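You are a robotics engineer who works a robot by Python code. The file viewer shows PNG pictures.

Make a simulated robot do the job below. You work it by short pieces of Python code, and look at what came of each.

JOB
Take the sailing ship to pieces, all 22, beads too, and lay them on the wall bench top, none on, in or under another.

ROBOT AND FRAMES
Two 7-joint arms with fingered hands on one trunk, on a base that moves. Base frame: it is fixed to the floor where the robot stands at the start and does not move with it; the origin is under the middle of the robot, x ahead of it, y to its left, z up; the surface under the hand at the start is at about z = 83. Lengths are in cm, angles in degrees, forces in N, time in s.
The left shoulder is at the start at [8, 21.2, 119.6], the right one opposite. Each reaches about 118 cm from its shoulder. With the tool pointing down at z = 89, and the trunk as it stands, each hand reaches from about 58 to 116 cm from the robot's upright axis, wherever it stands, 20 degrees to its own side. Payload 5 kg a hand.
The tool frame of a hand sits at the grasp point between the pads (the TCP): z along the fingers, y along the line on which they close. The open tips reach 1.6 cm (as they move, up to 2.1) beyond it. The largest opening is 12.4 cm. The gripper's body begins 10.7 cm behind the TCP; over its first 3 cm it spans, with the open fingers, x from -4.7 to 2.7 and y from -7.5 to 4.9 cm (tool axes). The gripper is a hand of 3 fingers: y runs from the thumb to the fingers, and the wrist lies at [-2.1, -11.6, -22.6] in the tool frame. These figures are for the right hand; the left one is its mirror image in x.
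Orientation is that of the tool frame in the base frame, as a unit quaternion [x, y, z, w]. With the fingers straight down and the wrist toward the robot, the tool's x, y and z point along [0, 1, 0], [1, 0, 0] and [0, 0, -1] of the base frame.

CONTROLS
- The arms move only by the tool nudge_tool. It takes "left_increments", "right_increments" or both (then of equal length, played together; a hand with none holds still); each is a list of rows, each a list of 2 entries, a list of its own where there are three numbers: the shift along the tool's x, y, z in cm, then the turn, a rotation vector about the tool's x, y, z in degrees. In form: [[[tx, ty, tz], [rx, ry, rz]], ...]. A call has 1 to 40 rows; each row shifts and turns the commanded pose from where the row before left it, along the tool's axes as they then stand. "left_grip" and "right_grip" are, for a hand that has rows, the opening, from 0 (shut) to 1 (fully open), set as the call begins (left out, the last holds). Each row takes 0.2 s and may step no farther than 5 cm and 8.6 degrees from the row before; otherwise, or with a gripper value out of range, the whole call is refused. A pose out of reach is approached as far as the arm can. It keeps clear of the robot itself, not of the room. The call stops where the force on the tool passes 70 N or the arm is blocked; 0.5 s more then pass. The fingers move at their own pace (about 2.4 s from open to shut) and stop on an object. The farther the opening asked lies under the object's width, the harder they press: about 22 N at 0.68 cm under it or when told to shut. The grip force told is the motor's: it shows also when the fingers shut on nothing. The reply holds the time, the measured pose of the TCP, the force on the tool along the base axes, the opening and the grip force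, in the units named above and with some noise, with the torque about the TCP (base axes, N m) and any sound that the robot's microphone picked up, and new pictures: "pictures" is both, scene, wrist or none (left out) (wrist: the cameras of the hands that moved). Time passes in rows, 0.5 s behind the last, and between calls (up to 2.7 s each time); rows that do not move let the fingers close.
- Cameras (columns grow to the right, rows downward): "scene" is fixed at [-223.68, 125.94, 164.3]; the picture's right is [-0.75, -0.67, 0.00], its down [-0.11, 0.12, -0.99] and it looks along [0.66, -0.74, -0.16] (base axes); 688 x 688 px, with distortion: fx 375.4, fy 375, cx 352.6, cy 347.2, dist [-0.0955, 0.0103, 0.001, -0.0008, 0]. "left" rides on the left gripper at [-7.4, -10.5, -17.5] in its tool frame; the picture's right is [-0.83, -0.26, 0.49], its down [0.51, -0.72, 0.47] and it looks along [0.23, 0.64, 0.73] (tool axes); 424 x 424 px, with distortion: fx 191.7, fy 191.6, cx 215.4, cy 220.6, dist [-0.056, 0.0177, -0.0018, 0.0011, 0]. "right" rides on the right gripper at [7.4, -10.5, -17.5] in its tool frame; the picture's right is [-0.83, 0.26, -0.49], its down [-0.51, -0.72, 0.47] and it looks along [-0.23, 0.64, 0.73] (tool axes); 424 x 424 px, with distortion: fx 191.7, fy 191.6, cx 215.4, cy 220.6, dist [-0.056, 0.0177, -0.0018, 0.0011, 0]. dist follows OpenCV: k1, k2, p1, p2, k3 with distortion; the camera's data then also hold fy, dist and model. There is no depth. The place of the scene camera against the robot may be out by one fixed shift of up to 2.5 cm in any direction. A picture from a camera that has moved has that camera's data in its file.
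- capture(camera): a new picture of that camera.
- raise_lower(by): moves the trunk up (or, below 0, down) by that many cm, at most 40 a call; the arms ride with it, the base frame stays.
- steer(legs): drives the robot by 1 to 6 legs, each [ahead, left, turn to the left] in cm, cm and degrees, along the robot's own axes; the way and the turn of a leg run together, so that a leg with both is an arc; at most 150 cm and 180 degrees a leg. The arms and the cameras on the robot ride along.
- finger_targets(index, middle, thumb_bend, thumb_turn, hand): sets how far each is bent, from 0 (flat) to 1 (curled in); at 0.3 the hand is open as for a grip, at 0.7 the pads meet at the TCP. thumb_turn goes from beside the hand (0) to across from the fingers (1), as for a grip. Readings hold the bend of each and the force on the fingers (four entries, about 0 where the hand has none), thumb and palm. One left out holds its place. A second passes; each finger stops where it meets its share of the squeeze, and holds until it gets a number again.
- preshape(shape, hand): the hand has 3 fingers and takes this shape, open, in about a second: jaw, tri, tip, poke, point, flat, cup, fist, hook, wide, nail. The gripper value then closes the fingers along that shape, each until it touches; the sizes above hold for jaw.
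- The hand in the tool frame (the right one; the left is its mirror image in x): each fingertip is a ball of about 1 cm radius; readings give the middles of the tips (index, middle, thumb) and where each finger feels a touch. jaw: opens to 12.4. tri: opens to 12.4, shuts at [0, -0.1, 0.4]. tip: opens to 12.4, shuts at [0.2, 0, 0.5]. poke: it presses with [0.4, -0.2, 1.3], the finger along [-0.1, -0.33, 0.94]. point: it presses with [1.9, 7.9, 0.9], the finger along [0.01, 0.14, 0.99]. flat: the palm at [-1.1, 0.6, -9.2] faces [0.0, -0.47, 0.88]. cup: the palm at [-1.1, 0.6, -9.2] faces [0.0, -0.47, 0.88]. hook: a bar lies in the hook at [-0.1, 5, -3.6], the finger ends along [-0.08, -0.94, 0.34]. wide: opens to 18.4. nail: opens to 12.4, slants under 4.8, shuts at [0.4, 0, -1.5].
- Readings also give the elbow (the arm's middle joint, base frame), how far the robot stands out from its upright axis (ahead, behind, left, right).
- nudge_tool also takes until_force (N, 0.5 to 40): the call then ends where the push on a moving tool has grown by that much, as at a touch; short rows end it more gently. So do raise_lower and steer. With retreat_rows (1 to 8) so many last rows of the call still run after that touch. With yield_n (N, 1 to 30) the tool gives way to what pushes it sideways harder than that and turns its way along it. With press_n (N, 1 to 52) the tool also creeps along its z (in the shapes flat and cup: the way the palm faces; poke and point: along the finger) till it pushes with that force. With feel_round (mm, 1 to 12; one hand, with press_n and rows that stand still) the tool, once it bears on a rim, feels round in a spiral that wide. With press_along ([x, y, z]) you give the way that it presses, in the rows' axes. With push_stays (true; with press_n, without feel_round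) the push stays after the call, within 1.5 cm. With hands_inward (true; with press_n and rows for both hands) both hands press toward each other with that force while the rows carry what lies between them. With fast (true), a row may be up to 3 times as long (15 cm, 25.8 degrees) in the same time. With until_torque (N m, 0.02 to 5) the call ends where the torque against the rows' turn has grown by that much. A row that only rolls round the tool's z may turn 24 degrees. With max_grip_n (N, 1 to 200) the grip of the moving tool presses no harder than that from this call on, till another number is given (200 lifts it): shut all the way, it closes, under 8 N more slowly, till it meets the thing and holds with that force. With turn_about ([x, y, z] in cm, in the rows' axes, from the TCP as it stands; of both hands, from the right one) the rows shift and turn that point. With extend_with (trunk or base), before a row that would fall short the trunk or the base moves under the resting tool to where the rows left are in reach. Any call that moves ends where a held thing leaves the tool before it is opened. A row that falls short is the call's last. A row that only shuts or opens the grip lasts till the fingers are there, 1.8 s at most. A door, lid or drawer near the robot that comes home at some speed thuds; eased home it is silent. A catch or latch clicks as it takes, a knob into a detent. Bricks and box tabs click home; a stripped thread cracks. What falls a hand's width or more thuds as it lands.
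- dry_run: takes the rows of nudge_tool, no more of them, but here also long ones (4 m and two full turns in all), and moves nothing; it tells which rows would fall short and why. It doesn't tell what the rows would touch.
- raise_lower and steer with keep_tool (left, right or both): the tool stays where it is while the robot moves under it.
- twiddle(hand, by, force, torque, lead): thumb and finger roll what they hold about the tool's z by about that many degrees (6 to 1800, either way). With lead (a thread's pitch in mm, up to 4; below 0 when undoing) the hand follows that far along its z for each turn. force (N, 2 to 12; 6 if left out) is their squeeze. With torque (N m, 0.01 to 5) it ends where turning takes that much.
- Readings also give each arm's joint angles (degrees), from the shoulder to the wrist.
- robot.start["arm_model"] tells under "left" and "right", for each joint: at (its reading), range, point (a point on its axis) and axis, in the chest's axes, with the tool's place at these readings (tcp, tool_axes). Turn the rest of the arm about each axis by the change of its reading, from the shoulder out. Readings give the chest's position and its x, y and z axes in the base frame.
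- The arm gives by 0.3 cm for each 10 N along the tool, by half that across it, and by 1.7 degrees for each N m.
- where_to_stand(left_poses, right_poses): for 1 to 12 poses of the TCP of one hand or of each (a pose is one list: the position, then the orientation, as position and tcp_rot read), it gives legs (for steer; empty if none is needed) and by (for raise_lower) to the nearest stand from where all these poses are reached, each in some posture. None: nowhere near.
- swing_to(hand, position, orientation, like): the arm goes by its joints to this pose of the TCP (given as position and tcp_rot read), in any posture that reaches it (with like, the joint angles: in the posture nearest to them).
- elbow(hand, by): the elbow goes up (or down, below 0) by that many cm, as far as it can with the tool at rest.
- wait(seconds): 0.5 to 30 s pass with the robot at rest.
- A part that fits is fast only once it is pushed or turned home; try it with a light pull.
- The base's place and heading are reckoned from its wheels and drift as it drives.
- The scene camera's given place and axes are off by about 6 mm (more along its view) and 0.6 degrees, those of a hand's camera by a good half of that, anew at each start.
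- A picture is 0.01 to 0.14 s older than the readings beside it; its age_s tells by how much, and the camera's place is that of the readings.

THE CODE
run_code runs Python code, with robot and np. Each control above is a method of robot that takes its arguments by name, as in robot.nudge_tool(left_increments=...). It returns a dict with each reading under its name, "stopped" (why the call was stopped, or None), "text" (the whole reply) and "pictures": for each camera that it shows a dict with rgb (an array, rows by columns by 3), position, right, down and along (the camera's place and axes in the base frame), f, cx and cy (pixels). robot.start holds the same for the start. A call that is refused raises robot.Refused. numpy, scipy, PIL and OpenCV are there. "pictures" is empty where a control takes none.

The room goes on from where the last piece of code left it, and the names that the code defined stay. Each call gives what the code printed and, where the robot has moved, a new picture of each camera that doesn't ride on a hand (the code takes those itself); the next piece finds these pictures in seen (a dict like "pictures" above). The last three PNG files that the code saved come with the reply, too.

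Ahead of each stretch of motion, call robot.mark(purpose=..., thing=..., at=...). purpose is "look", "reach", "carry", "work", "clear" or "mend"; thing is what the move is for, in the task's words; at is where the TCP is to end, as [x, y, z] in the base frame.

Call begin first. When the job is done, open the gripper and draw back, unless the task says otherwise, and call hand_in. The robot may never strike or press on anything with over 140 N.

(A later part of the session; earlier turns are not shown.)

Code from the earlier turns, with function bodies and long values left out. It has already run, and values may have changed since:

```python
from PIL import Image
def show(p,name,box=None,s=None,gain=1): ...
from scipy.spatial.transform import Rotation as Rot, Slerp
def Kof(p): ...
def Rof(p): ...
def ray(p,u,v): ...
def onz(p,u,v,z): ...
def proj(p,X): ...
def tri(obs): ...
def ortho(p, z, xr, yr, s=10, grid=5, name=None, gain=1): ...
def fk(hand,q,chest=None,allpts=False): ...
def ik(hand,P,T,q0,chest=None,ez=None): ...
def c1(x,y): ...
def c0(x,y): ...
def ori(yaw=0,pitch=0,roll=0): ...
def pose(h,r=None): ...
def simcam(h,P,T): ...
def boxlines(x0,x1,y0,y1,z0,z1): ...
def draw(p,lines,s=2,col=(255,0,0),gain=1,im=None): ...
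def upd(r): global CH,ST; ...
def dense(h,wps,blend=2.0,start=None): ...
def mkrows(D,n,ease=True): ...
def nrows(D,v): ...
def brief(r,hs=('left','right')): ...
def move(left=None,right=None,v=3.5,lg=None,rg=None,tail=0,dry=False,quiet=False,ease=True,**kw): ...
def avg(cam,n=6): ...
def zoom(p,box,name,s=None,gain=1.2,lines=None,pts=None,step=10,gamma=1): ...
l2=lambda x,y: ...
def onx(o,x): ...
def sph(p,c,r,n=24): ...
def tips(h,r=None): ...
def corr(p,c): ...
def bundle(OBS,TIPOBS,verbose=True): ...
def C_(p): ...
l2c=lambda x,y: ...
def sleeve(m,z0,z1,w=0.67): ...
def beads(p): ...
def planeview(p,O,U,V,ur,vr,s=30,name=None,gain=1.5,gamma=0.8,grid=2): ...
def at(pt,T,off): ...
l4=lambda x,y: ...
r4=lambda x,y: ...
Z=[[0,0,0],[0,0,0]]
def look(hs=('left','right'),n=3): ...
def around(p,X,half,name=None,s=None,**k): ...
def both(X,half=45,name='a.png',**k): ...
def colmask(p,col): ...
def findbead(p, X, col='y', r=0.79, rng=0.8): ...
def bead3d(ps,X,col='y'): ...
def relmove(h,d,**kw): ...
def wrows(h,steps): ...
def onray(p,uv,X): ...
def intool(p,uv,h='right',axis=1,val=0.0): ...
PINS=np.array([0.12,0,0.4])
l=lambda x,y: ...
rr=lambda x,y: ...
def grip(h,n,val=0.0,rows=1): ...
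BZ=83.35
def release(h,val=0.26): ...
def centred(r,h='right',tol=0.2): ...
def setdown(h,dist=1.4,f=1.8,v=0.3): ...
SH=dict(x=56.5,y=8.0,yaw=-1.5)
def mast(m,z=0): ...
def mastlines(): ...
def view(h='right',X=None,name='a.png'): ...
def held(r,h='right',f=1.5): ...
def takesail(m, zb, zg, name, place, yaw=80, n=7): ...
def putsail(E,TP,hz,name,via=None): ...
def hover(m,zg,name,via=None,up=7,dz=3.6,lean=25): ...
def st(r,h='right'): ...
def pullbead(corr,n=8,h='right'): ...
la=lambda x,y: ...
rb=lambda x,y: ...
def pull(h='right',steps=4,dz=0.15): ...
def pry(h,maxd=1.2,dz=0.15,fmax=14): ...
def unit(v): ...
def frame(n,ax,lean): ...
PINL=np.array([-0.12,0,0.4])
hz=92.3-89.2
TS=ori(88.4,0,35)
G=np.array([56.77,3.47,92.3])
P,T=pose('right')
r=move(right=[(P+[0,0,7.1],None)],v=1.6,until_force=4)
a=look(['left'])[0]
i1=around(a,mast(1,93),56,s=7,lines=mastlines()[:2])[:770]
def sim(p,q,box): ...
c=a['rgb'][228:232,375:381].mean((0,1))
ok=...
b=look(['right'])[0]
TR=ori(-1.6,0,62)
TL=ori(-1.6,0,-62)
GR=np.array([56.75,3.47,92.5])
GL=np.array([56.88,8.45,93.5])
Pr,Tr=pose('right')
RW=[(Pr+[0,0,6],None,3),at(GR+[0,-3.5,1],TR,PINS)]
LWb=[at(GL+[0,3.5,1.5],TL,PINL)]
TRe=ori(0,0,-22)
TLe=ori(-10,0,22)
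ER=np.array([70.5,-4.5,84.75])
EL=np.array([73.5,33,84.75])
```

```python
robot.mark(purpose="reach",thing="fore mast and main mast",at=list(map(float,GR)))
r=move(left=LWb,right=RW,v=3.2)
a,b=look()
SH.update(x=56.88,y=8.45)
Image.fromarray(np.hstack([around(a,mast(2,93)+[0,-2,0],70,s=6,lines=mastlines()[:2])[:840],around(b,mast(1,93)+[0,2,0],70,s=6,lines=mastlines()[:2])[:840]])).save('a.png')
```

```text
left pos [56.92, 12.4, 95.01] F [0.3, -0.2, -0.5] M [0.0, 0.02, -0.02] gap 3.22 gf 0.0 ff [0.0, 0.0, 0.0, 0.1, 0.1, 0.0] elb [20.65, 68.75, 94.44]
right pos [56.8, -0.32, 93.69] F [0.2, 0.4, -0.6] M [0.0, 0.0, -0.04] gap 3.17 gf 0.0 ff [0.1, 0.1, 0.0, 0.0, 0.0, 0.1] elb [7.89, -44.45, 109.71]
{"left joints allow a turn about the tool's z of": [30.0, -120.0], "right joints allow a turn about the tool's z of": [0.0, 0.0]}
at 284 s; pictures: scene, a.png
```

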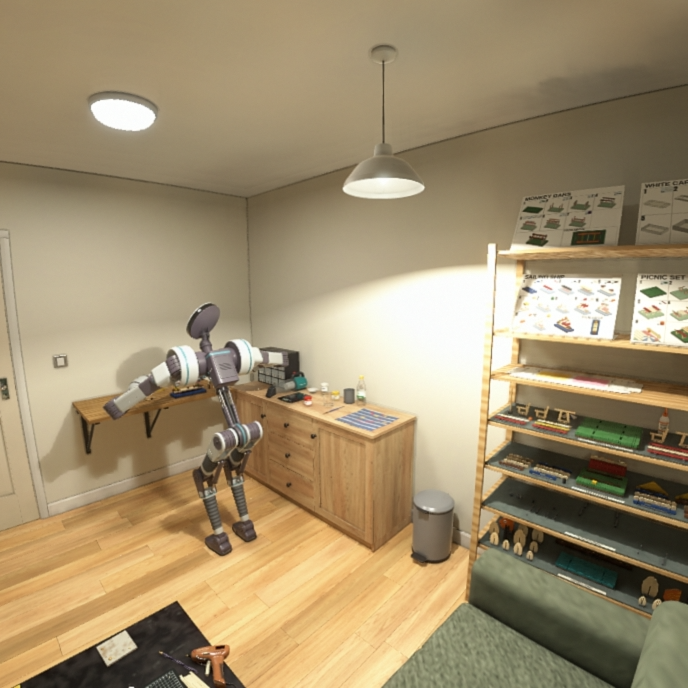

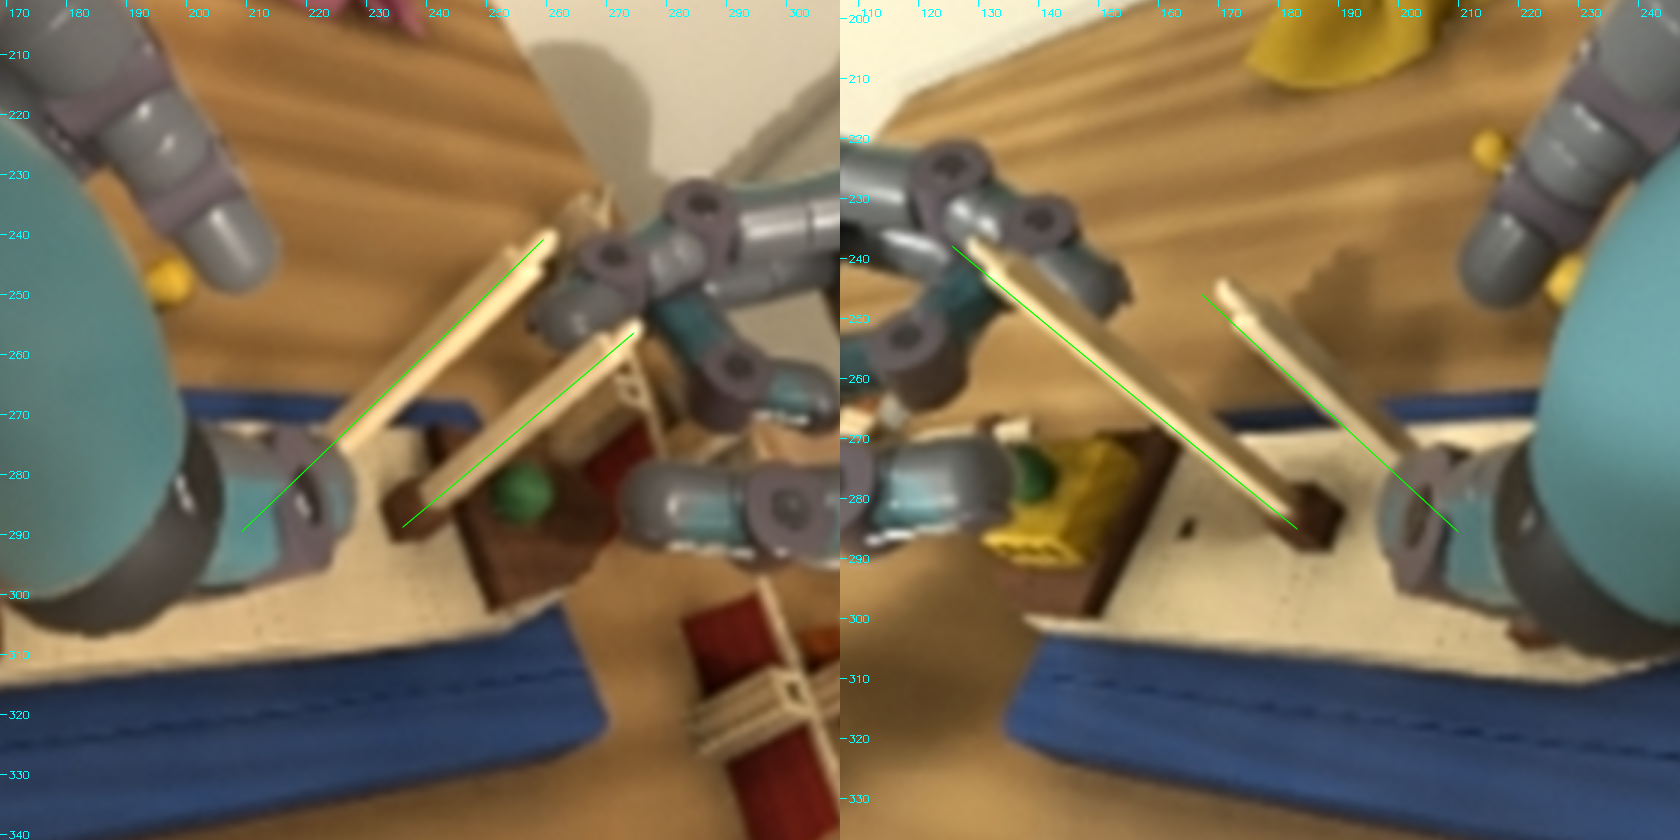

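```python
print(tri([(a,274.8,255.3),(b,170.7,244.5)]),tri([(a,260.8,240.2),(b,129,237.3)]))
print(onx((b,170.7,244.5),56.75),onx((b,129,237.3),56.88),onx((a,260.8,240.2),56.88))
print([k for k in r if 'joint' in k]);print(r.get('right_joints'),r.get('left_joints'))
print([j['range'] for j in robot.start['arm_model']['right']['joints']] if 'joints' in robot.start['arm_model']['right'] else robot.start['arm_model']['right'])
print(Rot.from_matrix(pose('right')[1]@TR.T).as_rotvec(degrees=True))
```

```text
(array([56.98,  3.13, 97.01]), [array([-0. ,  0.1]), array([-0. , -0.2])]) (array([57.05,  8.05, 99.4 ]), [array([-0.1,  0.4]), array([-0.1, -0.4])])
[56.75  2.81 97.22] [56.88  7.79 99.47] [56.88  8.36 99.64]
['left_joint angles', 'right_joint angles', "left joints allow a turn about the tool's z of", "right joints allow a turn about the tool's z of"]
None None
{'at': [100.07, 38.8, -38.2, 121.25, 55.82, -115.17, 54.54], 'range': [[-66.0, 170.0], [-23.0, 147.0], [-147.0, 147.0], [2.0, 144.0], [-164.0, 164.0], [-115.0, 115.0], [-172.0, 172.0]], 'point': [[2.0, -12.8, 0.0], [2.0, -21.17, 0.0], [13.01, -30.17, 1.96], [39.58, -49.42, 9.54], [39.72, -40.03, 20.7], [34.02, -17.9, 40.18], [39.1, -17.9, 38.05]], 'axis': [[0.0, -1.0, 0.0], [0.1749, 0.0, -0.9846], [0.7673, -0.6266, 0.1363], [-0.593, -0.6125, 0.5227], [-0.1895, 0.7371, 0.6487], [0.3141, -0.5804, 0.7513], [0.9226, -0.0001, -0.3859]], 'slides': [False, False, False, False, False, False, False], 'tcp': [55.4, -15.76, 26.55], 'tool_axes': [[0.0003, 1.0, 0.0003], [0.8634, -0.0004, 0.5046], [0.5046, 0.0001, -0.8634]]}
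[ 0.27 -0.32  0.08]
at 284 s; pictures: none, as the robot has not moved
```

```python
print(r['right_joint angles'],r['left_joint angles'])
GR=np.array([56.85,3.2,92.5]);GL=np.array([56.9,8.35,93.5])
r=move(left=[at(GL,TL,PINL)],right=[at(GR,TR,PINS)],v=1.4,until_force=3,lg=0.17,rg=0.17)
a,b=look()
def pinpt(h): 
    t=tips(h);return (t[0]+t[2])/2
Image.fromarray(np.hstack([around(a,GL,42,s=10,pts=[pinpt('left')])[:840],around(b,GR,42,s=10,pts=[pinpt('right')])[:840]])).save('a.png')
print(pinpt('left'),pinpt('right'))
```

```text
[86.3, 69.5, -70.0, 107.2, 112.5, -17.2, 32.2] [78.2, 37.9, -55.9, 110.4, 49.7, -37.5, 83.7]
left pos [56.98, 8.72, 93.67] F [0.4, -0.2, 0.1] M [0.03, 0.01, -0.02] gap 2.15 gf 0.0 ff [0.1, 0.0, 0.0, 0.1, 0.1, 0.0] elb [21.62, 65.45, 92.54]
right pos [56.73, 2.74, 92.51] F [0.1, 0.4, -0.2] M [0.03, 0.02, -0.03] gap 2.01 gf 0.1 ff [0.0, 0.0, 0.2, 0.0, 0.0, 0.0] elb [9.56, -43.51, 109.74]
{"left joints allow a turn about the tool's z of": [360.0, -120.0], "right joints allow a turn about the tool's z of": [0.0, 0.0]}
[56.87  8.34 93.56] [56.65  3.17 92.35]
at 287 s; pictures: scene, a.png
```

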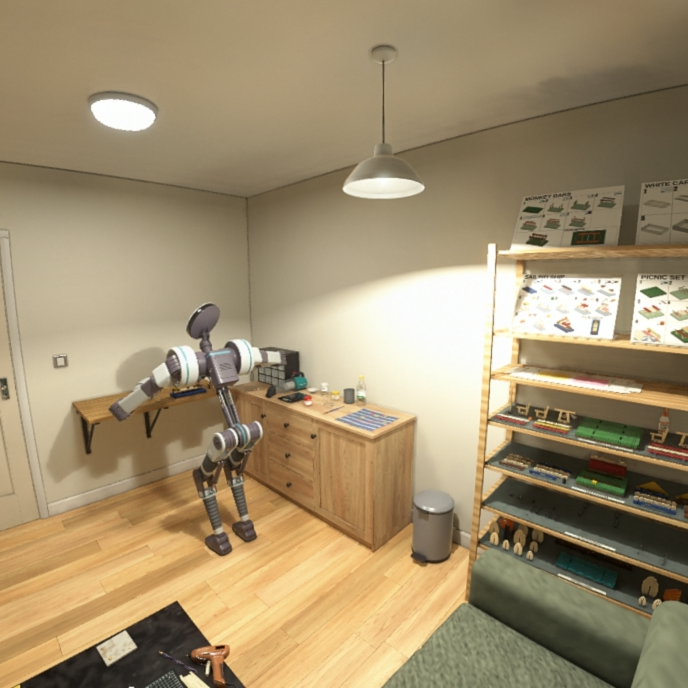

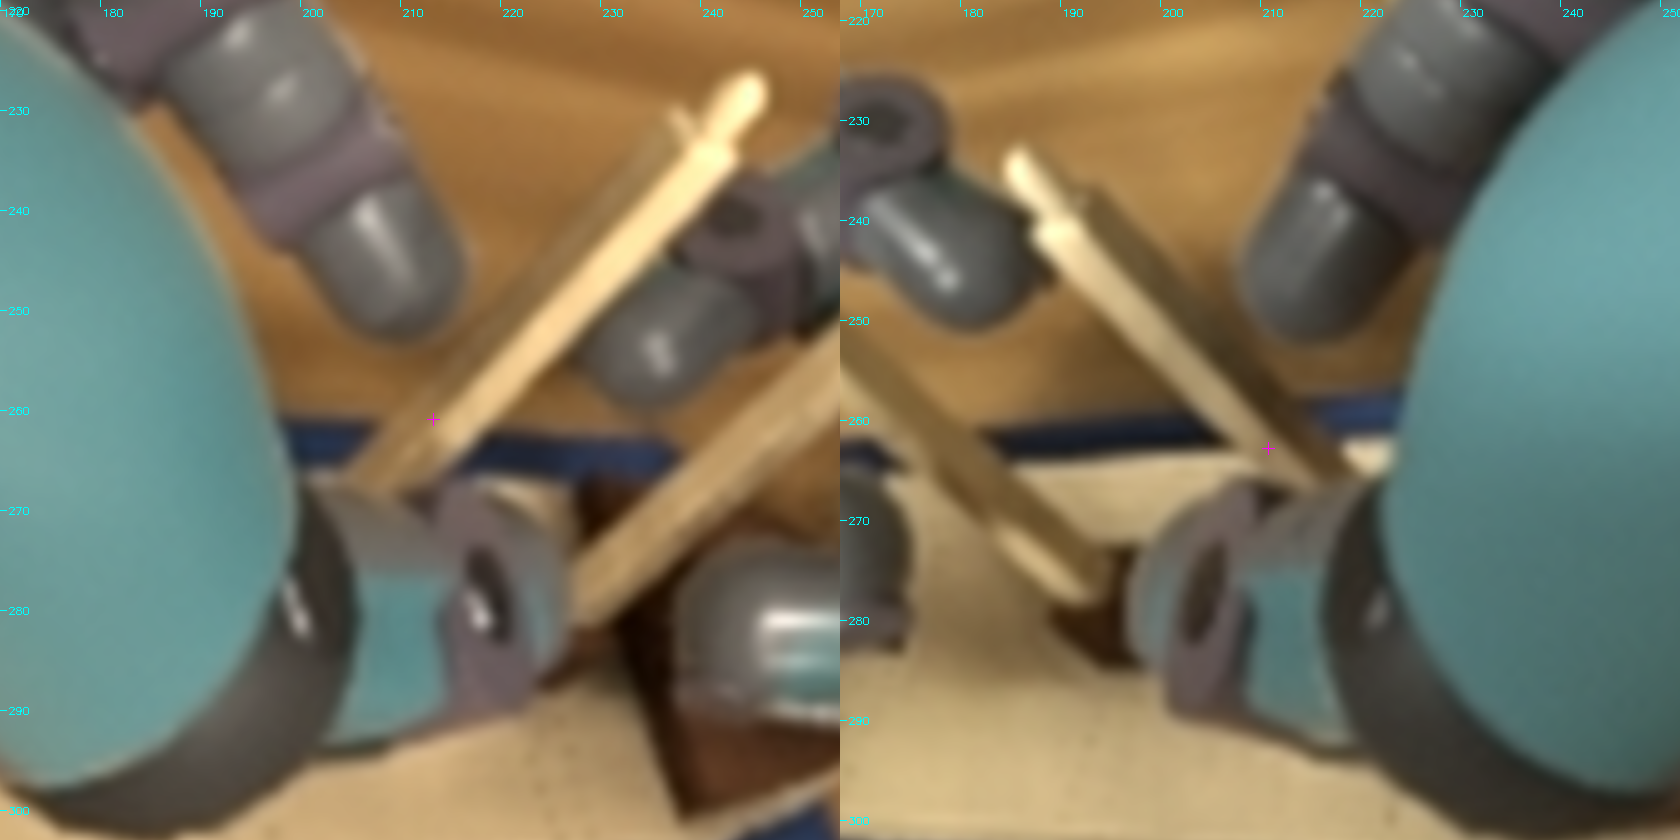

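```python
r=upd(robot.nudge_tool(left_increments=[Z]*4,right_increments=[Z]*4,left_grip=0,right_grip=0,max_grip_n=6));brief(r)
print(r['left_fingertips'],r['right_fingertips'])
if held(r,'left') and held(r,'right'):
    robot.mark(purpose="carry",thing="fore mast and main mast",at=list(map(float,ER)))
    Pl,_=pose('left');Pr,_=pose('right')
    r=move(left=[(Pl+[0,0,4.5],None)],right=[(Pr+[0,0,4.5],None)],v=0.9,until_force=5)
a,b=look()
Image.fromarray(np.hstack([around(a,pinpt('left'),60,s=7)[:840],around(b,pinpt('right'),60,s=7)[:840]])).save('a.png')
```

```text
left pos [56.86, 8.59, 93.72] F [0.9, 0.0, 2.9] M [-0.05, 0.04, 0.02] gap 0.01 gf 6.2 ff [0.1, 0.1, 0.1, 0.0, 0.0, 0.0] elb [21.62, 65.45, 92.54]
right pos [56.7, 2.71, 92.52] F [-1.1, -0.4, 0.6] M [0.07, -0.03, -0.04] gap 0.0 gf 5.8 ff [0.1, 0.0, 0.1, 0.0, 0.1, 0.1] elb [9.62, -43.45, 109.78]
{'left_mean force': [0.6, -0.12, -0.07], 'right_mean force': [-0.6, 0.09, 0.05], "left joints allow a turn about the tool's z of": [360.0, -120.0], "right joints allow a turn about the tool's z of": [0.0, 0.0]}
[[-0.37, 0.31, 0.51], [1.37, -0.49, -6.9], [0.07, -1.2, 0.37]] [[0.37, 0.68, 0.46], [-1.29, -0.48, -6.98], [-0.04, -0.88, 0.33]]
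at 289 s; pictures: scene, a.png
```

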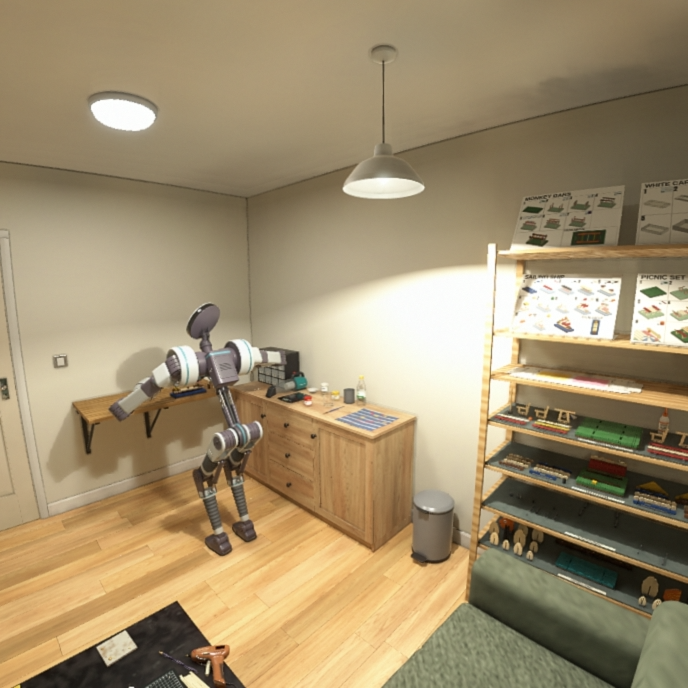

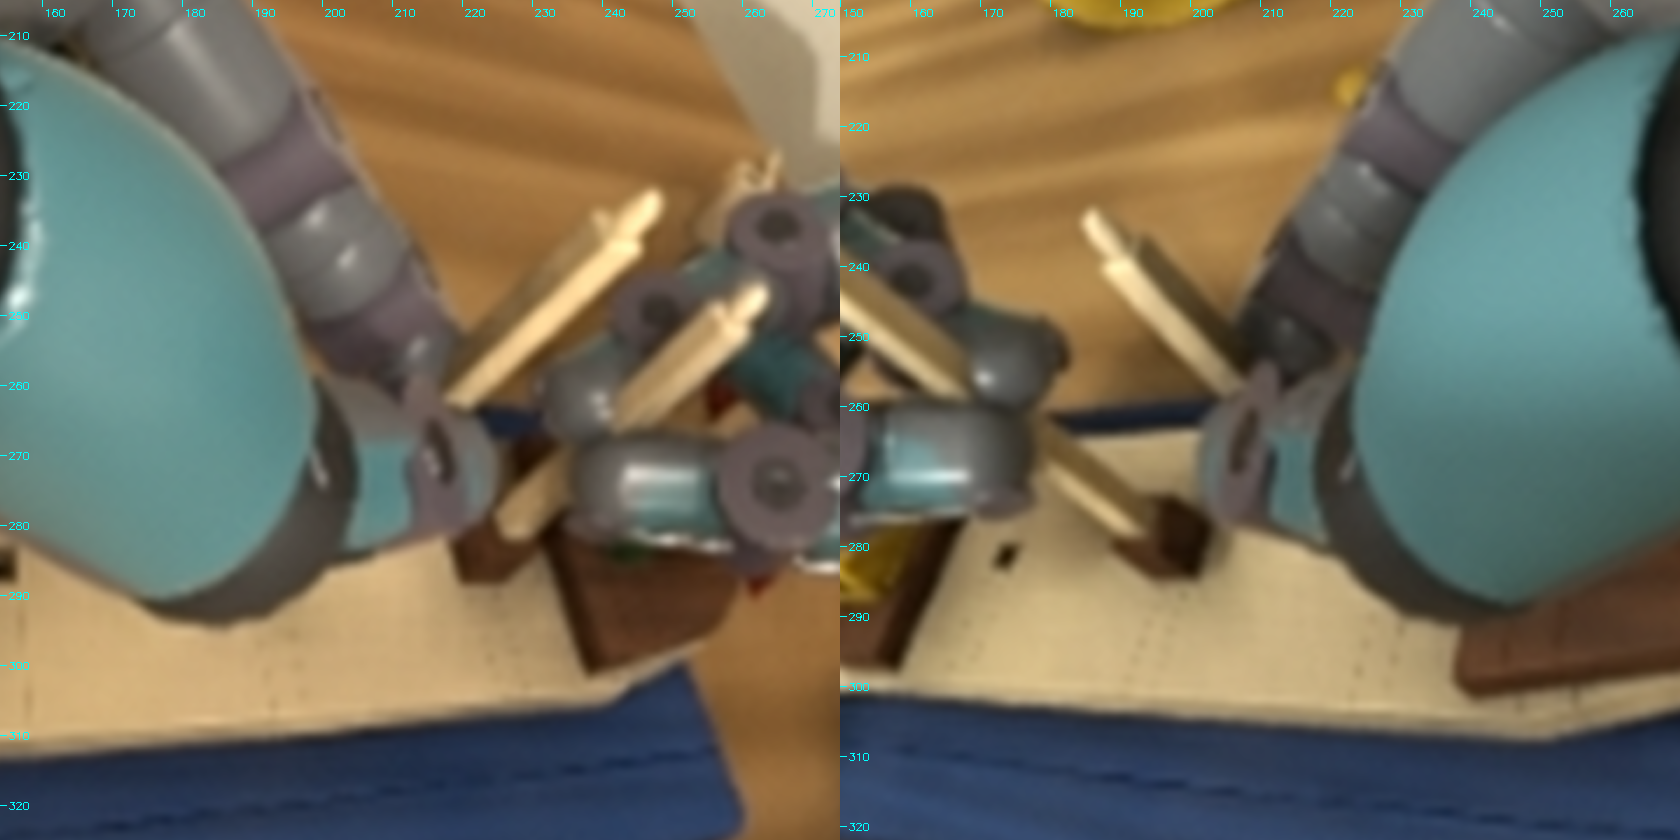

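```python
print(tips('right'),tips('left'))
tr=tips('right');tl=tips('left')
print('in left cam: idx',onx((a,237.5,260.5),tr[0][0]),'thumb',onx((a,241.5,272.5),tr[2][0]),'post',onx((a,245,261.5),56.7),onx((a,230,276),56.7))
print('in right cam: idx',onx((b,174.5,253),tl[0][0]),'thumb',onx((b,171,266),tl[2][0]),'post',onx((b,165,255),56.5),onx((b,181,266.5),56.5))
Image.fromarray(np.hstack([zoom(a,(205,240,265,295),None,s=14,step=5,pts=np.r_[tr[[0,2]],tl[[0,2]]],gain=1.6,gamma=.8),zoom(b,(160,238,220,293),None,s=14,step=5,pts=np.r_[tr[[0,2]],tl[[0,2]]],gain=1.6,gamma=.8)])).save('a.png')
c=robot.capture(camera='right');print({k:v for k,v in c.items() if 'force' in k or 'touch' in k or 'gap' in k})
```

```text
[[57.39  3.27 92.63]
 [56.05 -4.04 94.68]
 [55.83  3.   92.33]] [[57.15  7.96 93.81]
 [56.59 15.35 95.72]
 [55.65  8.33 93.49]]
in left cam: idx [57.39  4.07 93.36] thumb [55.83  3.97 93.11] post [56.7   3.84 94.24] [56.7   3.68 90.68]
in right cam: idx [57.15  7.39 94.22] thumb [55.65  7.53 93.8 ] post [56.5   8.04 94.86] [56.5   7.59 92.32]
{}
at 289 s; pictures: a.png
```

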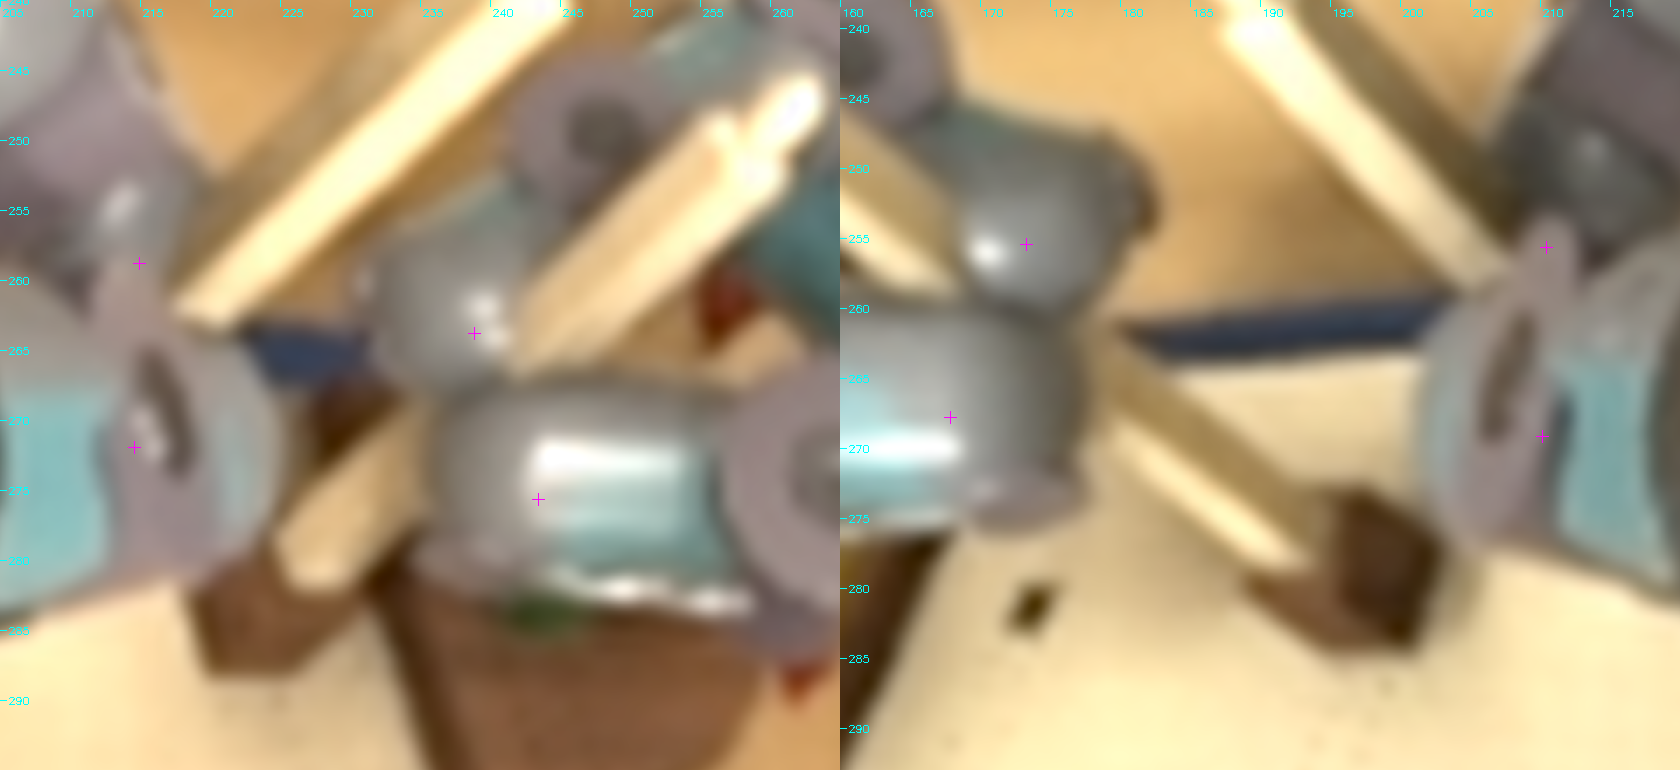

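```python
robot.mark(purpose="carry",thing="fore mast and main mast",at=list(map(float,ER)))
Pl,_=pose('left');Pr,_=pose('right')
r=move(left=[(Pl+[0,0,1.5],None)],right=[(Pr+[0,0,1.5],None)],v=0.6,until_force=6)
print(r['left_fingertips'],r['right_fingertips'])
a,b=look()
Image.fromarray(np.hstack([around(a,pinpt('left'),60,s=7)[:840],around(b,pinpt('right'),60,s=7)[:840]])).save('a.png')
```

```text
left pos [56.9, 8.67, 95.13] F [0.1, 0.8, -0.9] M [0.02, -0.01, -0.01] gap 0.01 gf 6.3 ff [5.5, 0.0, 0.0, 0.0, 5.6, 0.0] elb [22.16, 65.62, 93.28]
right pos [56.79, 2.73, 94.08] F [-0.5, -0.2, -0.2] M [-0.04, -0.01, 0.02] gap 0.0 gf 6.5 ff [4.3, 0.0, 0.0, 0.0, 4.7, 0.0] elb [9.68, -43.71, 110.39]
{'left_touch': [[-0.39, -0.1, 0.37], None, [0.03, -0.63, 0.39]], 'right_touch': [[0.41, 0.26, 0.58], None, [-0.11, -0.3, 0.27]], "left joints allow a turn about the tool's z of": [360.0, -120.0], "right joints allow a turn about the tool's z of": [0.0, 0.0]}
[[-0.37, 0.32, 0.45], [1.34, -0.33, -7.14], [0.03, -1.23, 0.39]] [[0.37, 0.68, 0.46], [-1.32, -0.22, -7.08], [-0.17, -0.83, 0.28]]
at 290 s; pictures: scene, a.png
```

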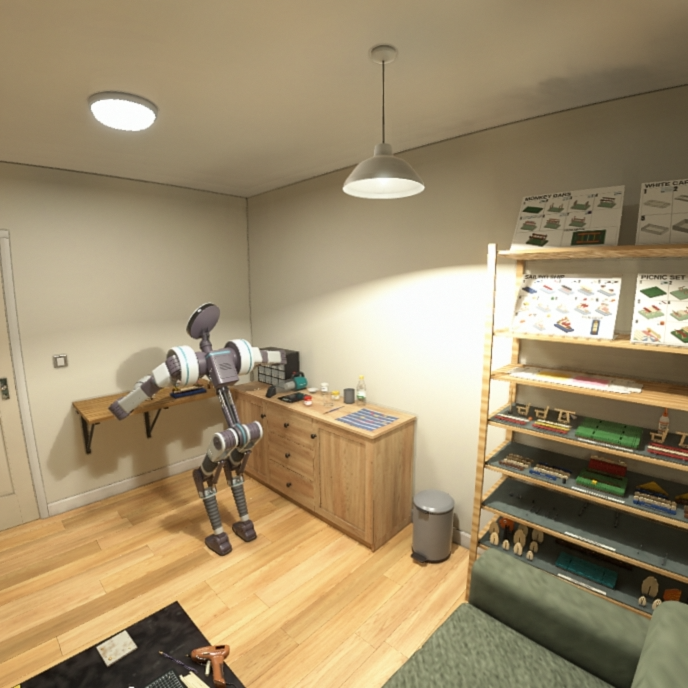

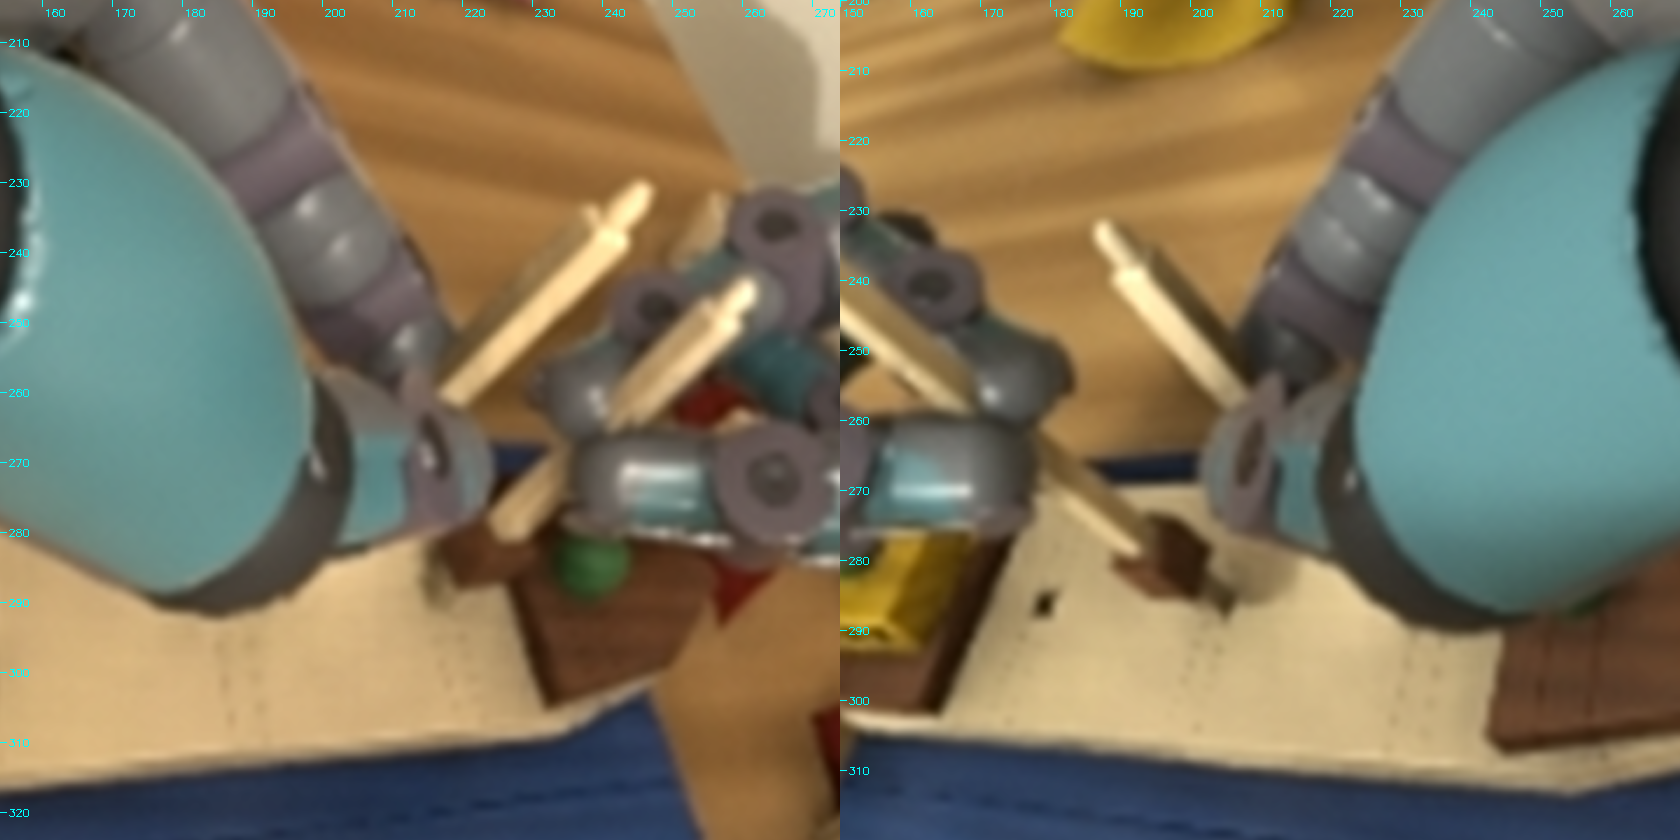

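```python
Pl,_=pose('left');Pr,_=pose('right')
RW=[(Pr+[0,0,3.2],None,1),at([61,2.5,97.2],ori(-1,0,55),PINS)+(2,),at([67,-1,95],ori(0,0,20),PINS)+(3,),at(ER+[0,0,3.5],TRe,PINS)+(1.5,),at(ER+[0,0,0.7],TRe,PINS)]
LWb=[(Pl+[0,0,3.2],None,1),at([62,11,98.5],ori(-2,0,-55),PINL)+(2,),at([68,22,96],ori(-6,0,-20),PINL)+(3,),at(EL+[0,0,3.5],TLe,PINL)+(1.5,),at(EL+[0,0,0.7],TLe,PINL)]
r=move(left=LWb,right=RW,v=2.2)
a,b=look()
Image.fromarray(np.hstack([around(a,pinpt('left'),70,s=6)[:840],around(b,pinpt('right'),70,s=6)[:840]])).save('a.png')
```

```text
left pos [73.33, 32.96, 85.98] F [0.5, 0.4, 0.2] M [-0.03, 0.0, 0.01] gap 0.01 gf 5.9 ff [5.4, 0.1, 0.0, 0.0, 5.4, 0.0] elb [32.19, 62.22, 110.55]
right pos [70.5, -4.28, 85.71] F [-0.9, -0.1, -1.2] M [-0.02, 0.03, -0.05] gap 0.0 gf 5.4 ff [5.2, 0.0, 0.0, 0.1, 5.1, 0.0] elb [29.01, -29.04, 116.71]
{'left_touch': [[-0.28, -0.11, 0.44], None, [-0.05, -0.62, 0.43]], 'right_touch': [[0.29, 0.29, 0.55], None, [0.14, -0.21, 0.4]], "left joints allow a turn about the tool's z of": [120.0, -130.0], "right joints allow a turn about the tool's z of": [150.0, -150.0]}
at 296 s; pictures: scene, a.png
```

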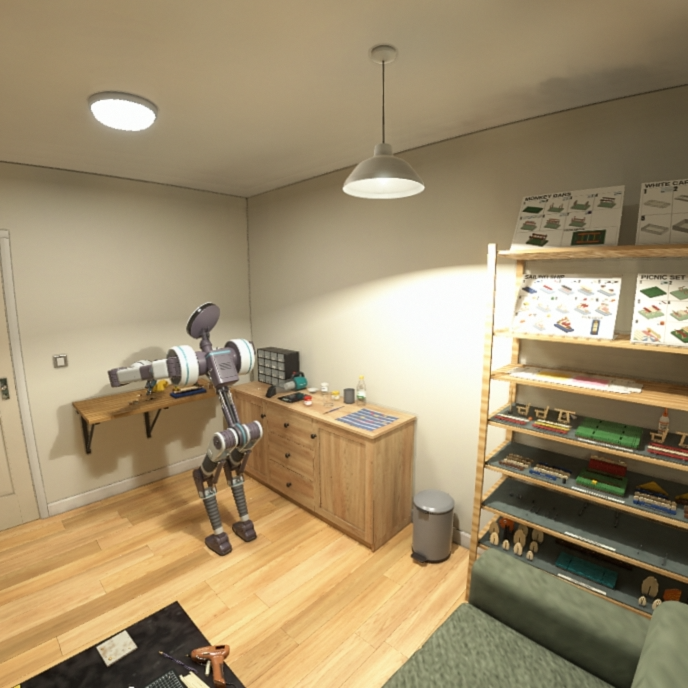

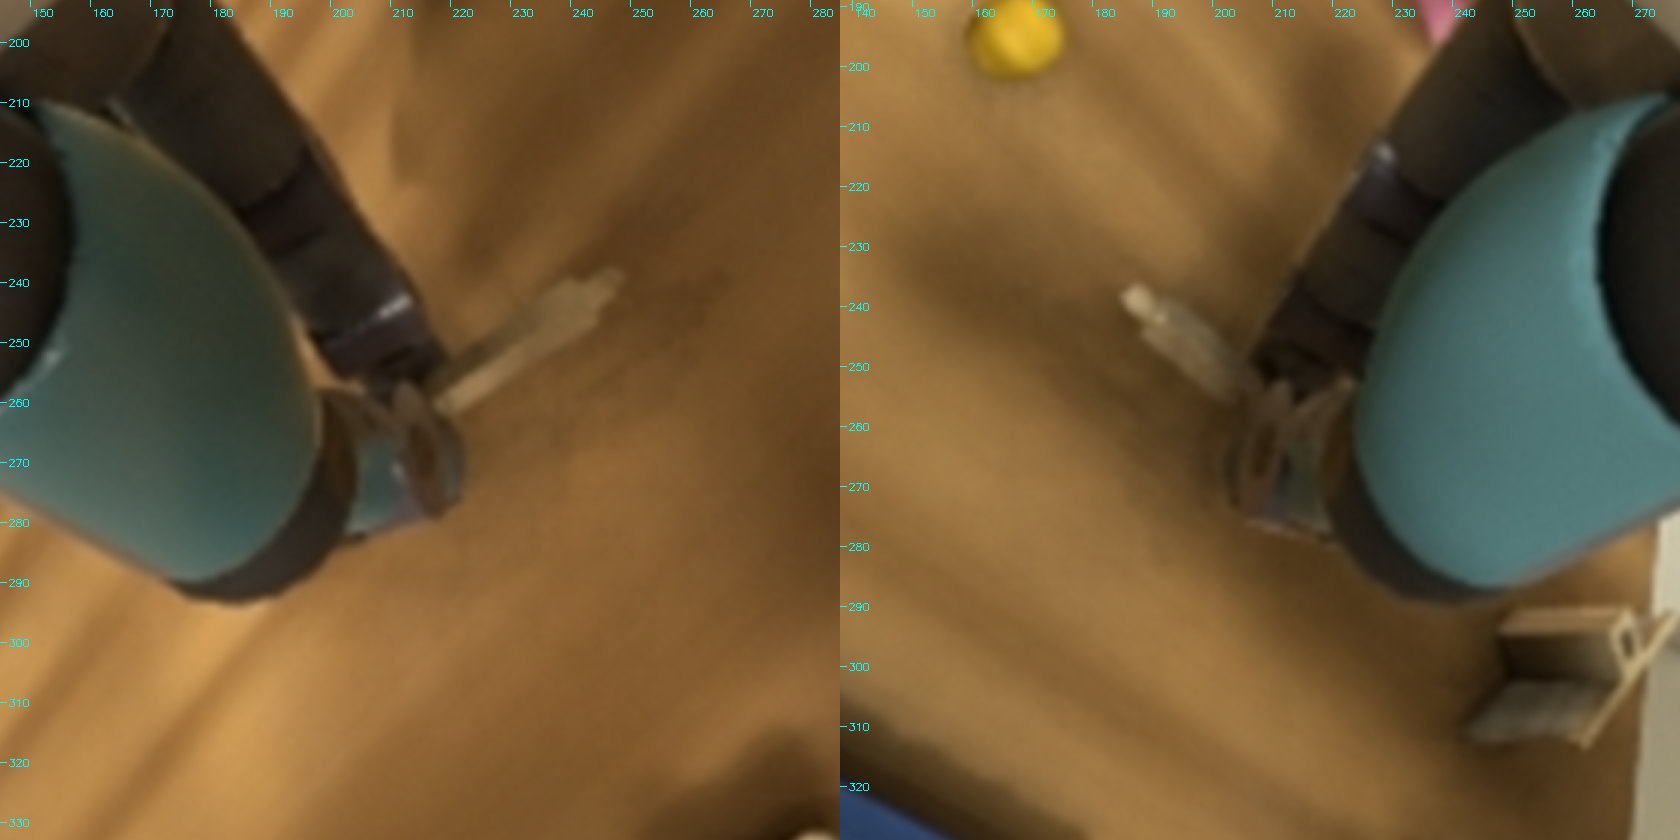

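```python
r=upd(robot.nudge_tool(left_increments=wrows('left',[[0,0,-0.34]]*3),right_increments=wrows('right',[[0,0,-0.27]]*3),until_force=3));brief(r)
robot.mark(purpose="clear",thing="fore mast and main mast",at=list(map(float,ER+[0,0,7])))
r=upd(robot.nudge_tool(left_increments=[Z],right_increments=[Z],left_grip=0.26,right_grip=0.26));brief(r)
a,b=look()
Image.fromarray(np.hstack([zoom(a,(0,0,424,424),None,s=2,step=50,gain=1.5),zoom(b,(0,0,424,424),None,s=2,step=50,gain=1.5)])).save('a.png')
```

```text
left pos [73.43, 33.04, 84.86] F [-0.4, 0.8, 0.1] M [0.03, 0.02, 0.01] gap 0.01 gf 6.1 ff [5.5, 0.0, 0.0, 0.0, 5.5, 0.1] elb [31.83, 62.24, 109.8]
right pos [70.5, -4.49, 84.91] F [-0.2, 0.7, -0.4] M [0.0, 0.01, 0.03] gap 0.0 gf 5.7 ff [5.2, 0.0, 0.0, 0.0, 5.2, 0.0] elb [28.74, -29.2, 116.21]
{'left_touch': [[-0.33, -0.13, 0.45], None, [-0.16, -0.61, 0.44]], 'right_touch': [[0.28, 0.26, 0.51], None, [0.11, -0.18, 0.37]], "left joints allow a turn about the tool's z of": [120.0, -130.0], "right joints allow a turn about the tool's z of": [150.0, -150.0]}
left pos [73.42, 33.04, 84.87] F [-0.1, 0.1, 0.5] M [0.0, 0.0, 0.01] gap 3.04 gf 0.0 ff [0.0, 0.0, 0.1, 0.0, 0.1, 0.0] elb [31.83, 62.24, 109.8]
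right pos [70.49, -4.49, 84.92] F [0.0, 0.8, -0.9] M [0.04, 0.01, -0.03] gap 3.29 gf 0.1 ff [0.1, 0.0, 0.0, 0.0, 0.0, 0.2] elb [28.74, -29.2, 116.21]
{'left_mean force': [0.0, 0.19, 0.04], 'right_mean force': [-0.04, 0.14, -0.09], "left joints allow a turn about the tool's z of": [120.0, -130.0], "right joints allow a turn about the tool's z of": [150.0, -150.0]}
at 299 s; pictures: scene, a.png
```

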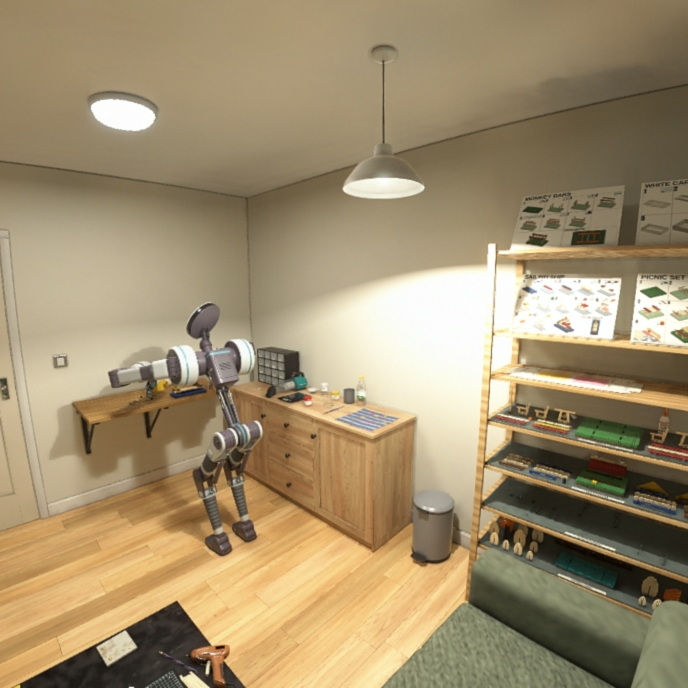

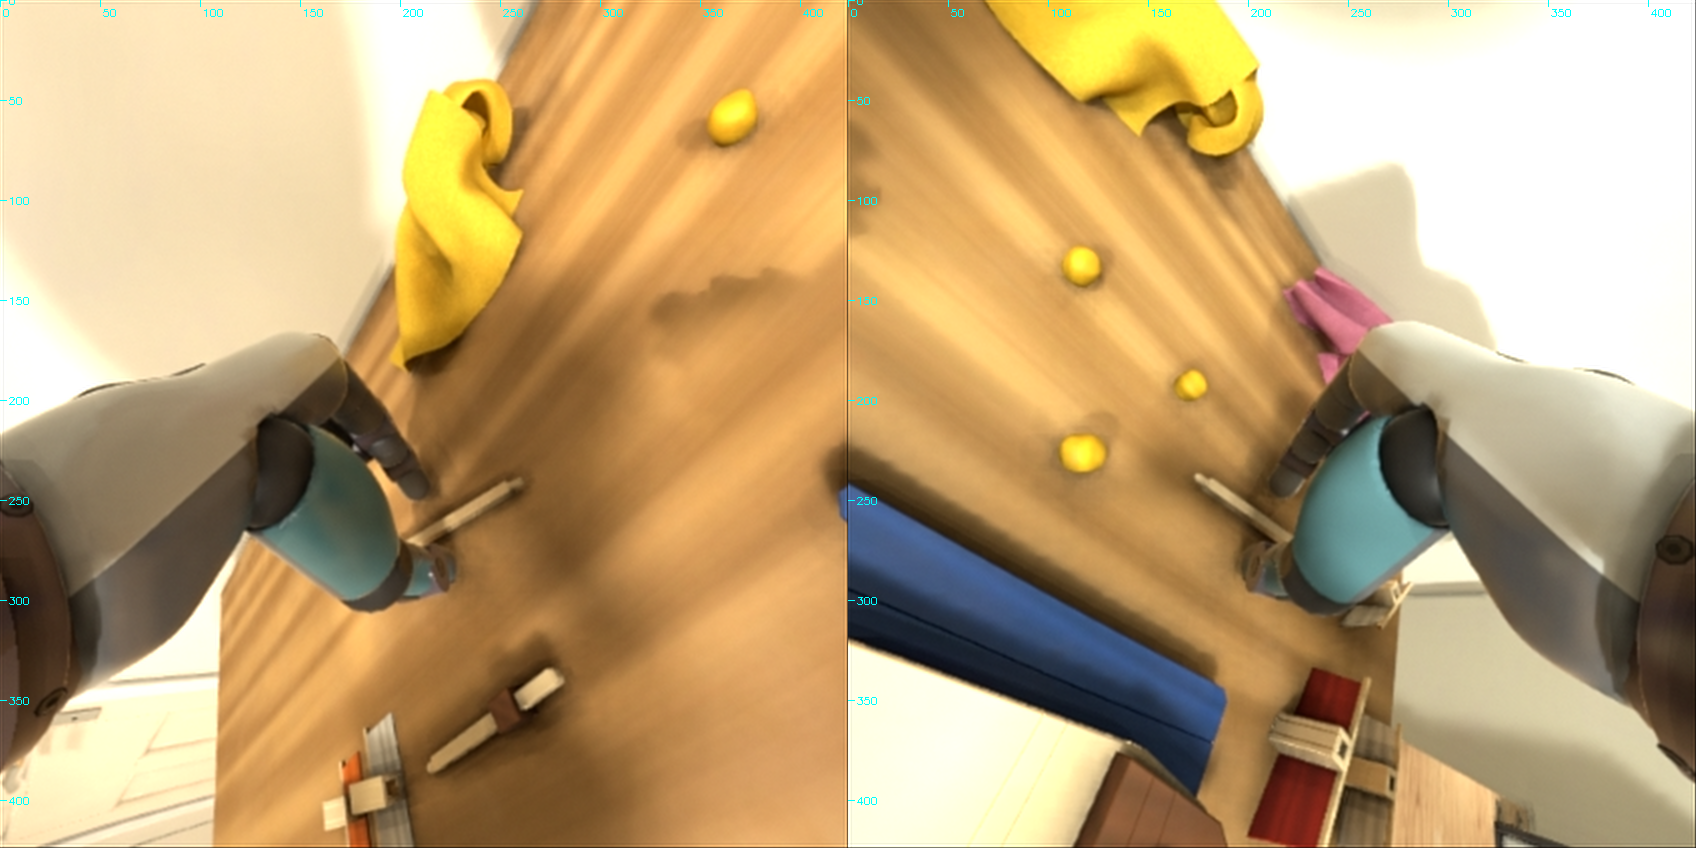

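```python
TR=ori(-1.6,0,30);TL=ori(-1.6,0,-15)
Pl,_=pose('left');Pr,_=pose('right')
CB=np.array([57.1,17.35,89.7]);HB=np.array([56.9,9.0,86.6])
robot.mark(purpose="reach",thing="cabin under the aft green bead, and the base to hold",at=list(map(float,CB)))
RW=[(Pr+[0,0,6],None,3),at([62,3,94],ori(-1,0,15),PINS)+(3,),at(HB+[0,-0.5,5],TR,PINS)]
LWb=[(Pl+[0,0,6],None,3),at([63,23,96],ori(-4,0,-5),PINL)+(3,),at(CB+[0,1.0,4.5],TL,PINL)]
r=move(left=LWb,right=RW,v=3.2,lg=0.42,rg=0.58)
a,b=look()
Image.fromarray(np.hstack([around(a,CB,70,s=6,gain=1.4)[:840],around(b,np.array([57,12,88]),70,s=6,gain=1.4)[:840]])).save('a.png')
Image.fromarray(np.hstack([ortho(a,88.0,(49,65),(-6,23),s=30,grid=2,gain=1.4),ortho(b,88.0,(49,65),(-6,23),s=30,grid=2,gain=1.4)])).save('b.png')
```

```text
left pos [57.25, 18.52, 94.89] F [-0.8, -0.1, -0.4] M [-0.03, 0.03, -0.01] gap 4.75 gf 0.2 ff [0.1, 0.0, 0.1, 0.0, 0.0, 0.0] elb [29.11, 66.64, 107.18]
right pos [56.85, 8.26, 91.91] F [-0.1, 0.4, 0.0] M [0.0, -0.05, -0.02] gap 7.07 gf 0.1 ff [0.0, 0.0, 0.1, 0.0, 0.1, 0.0] elb [18.05, -39.34, 112.85]
{"left joints allow a turn about the tool's z of": [230.0, -110.0], "right joints allow a turn about the tool's z of": [120.0, -30.0]}
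at 302 s; pictures: scene, a.png, b.png
```

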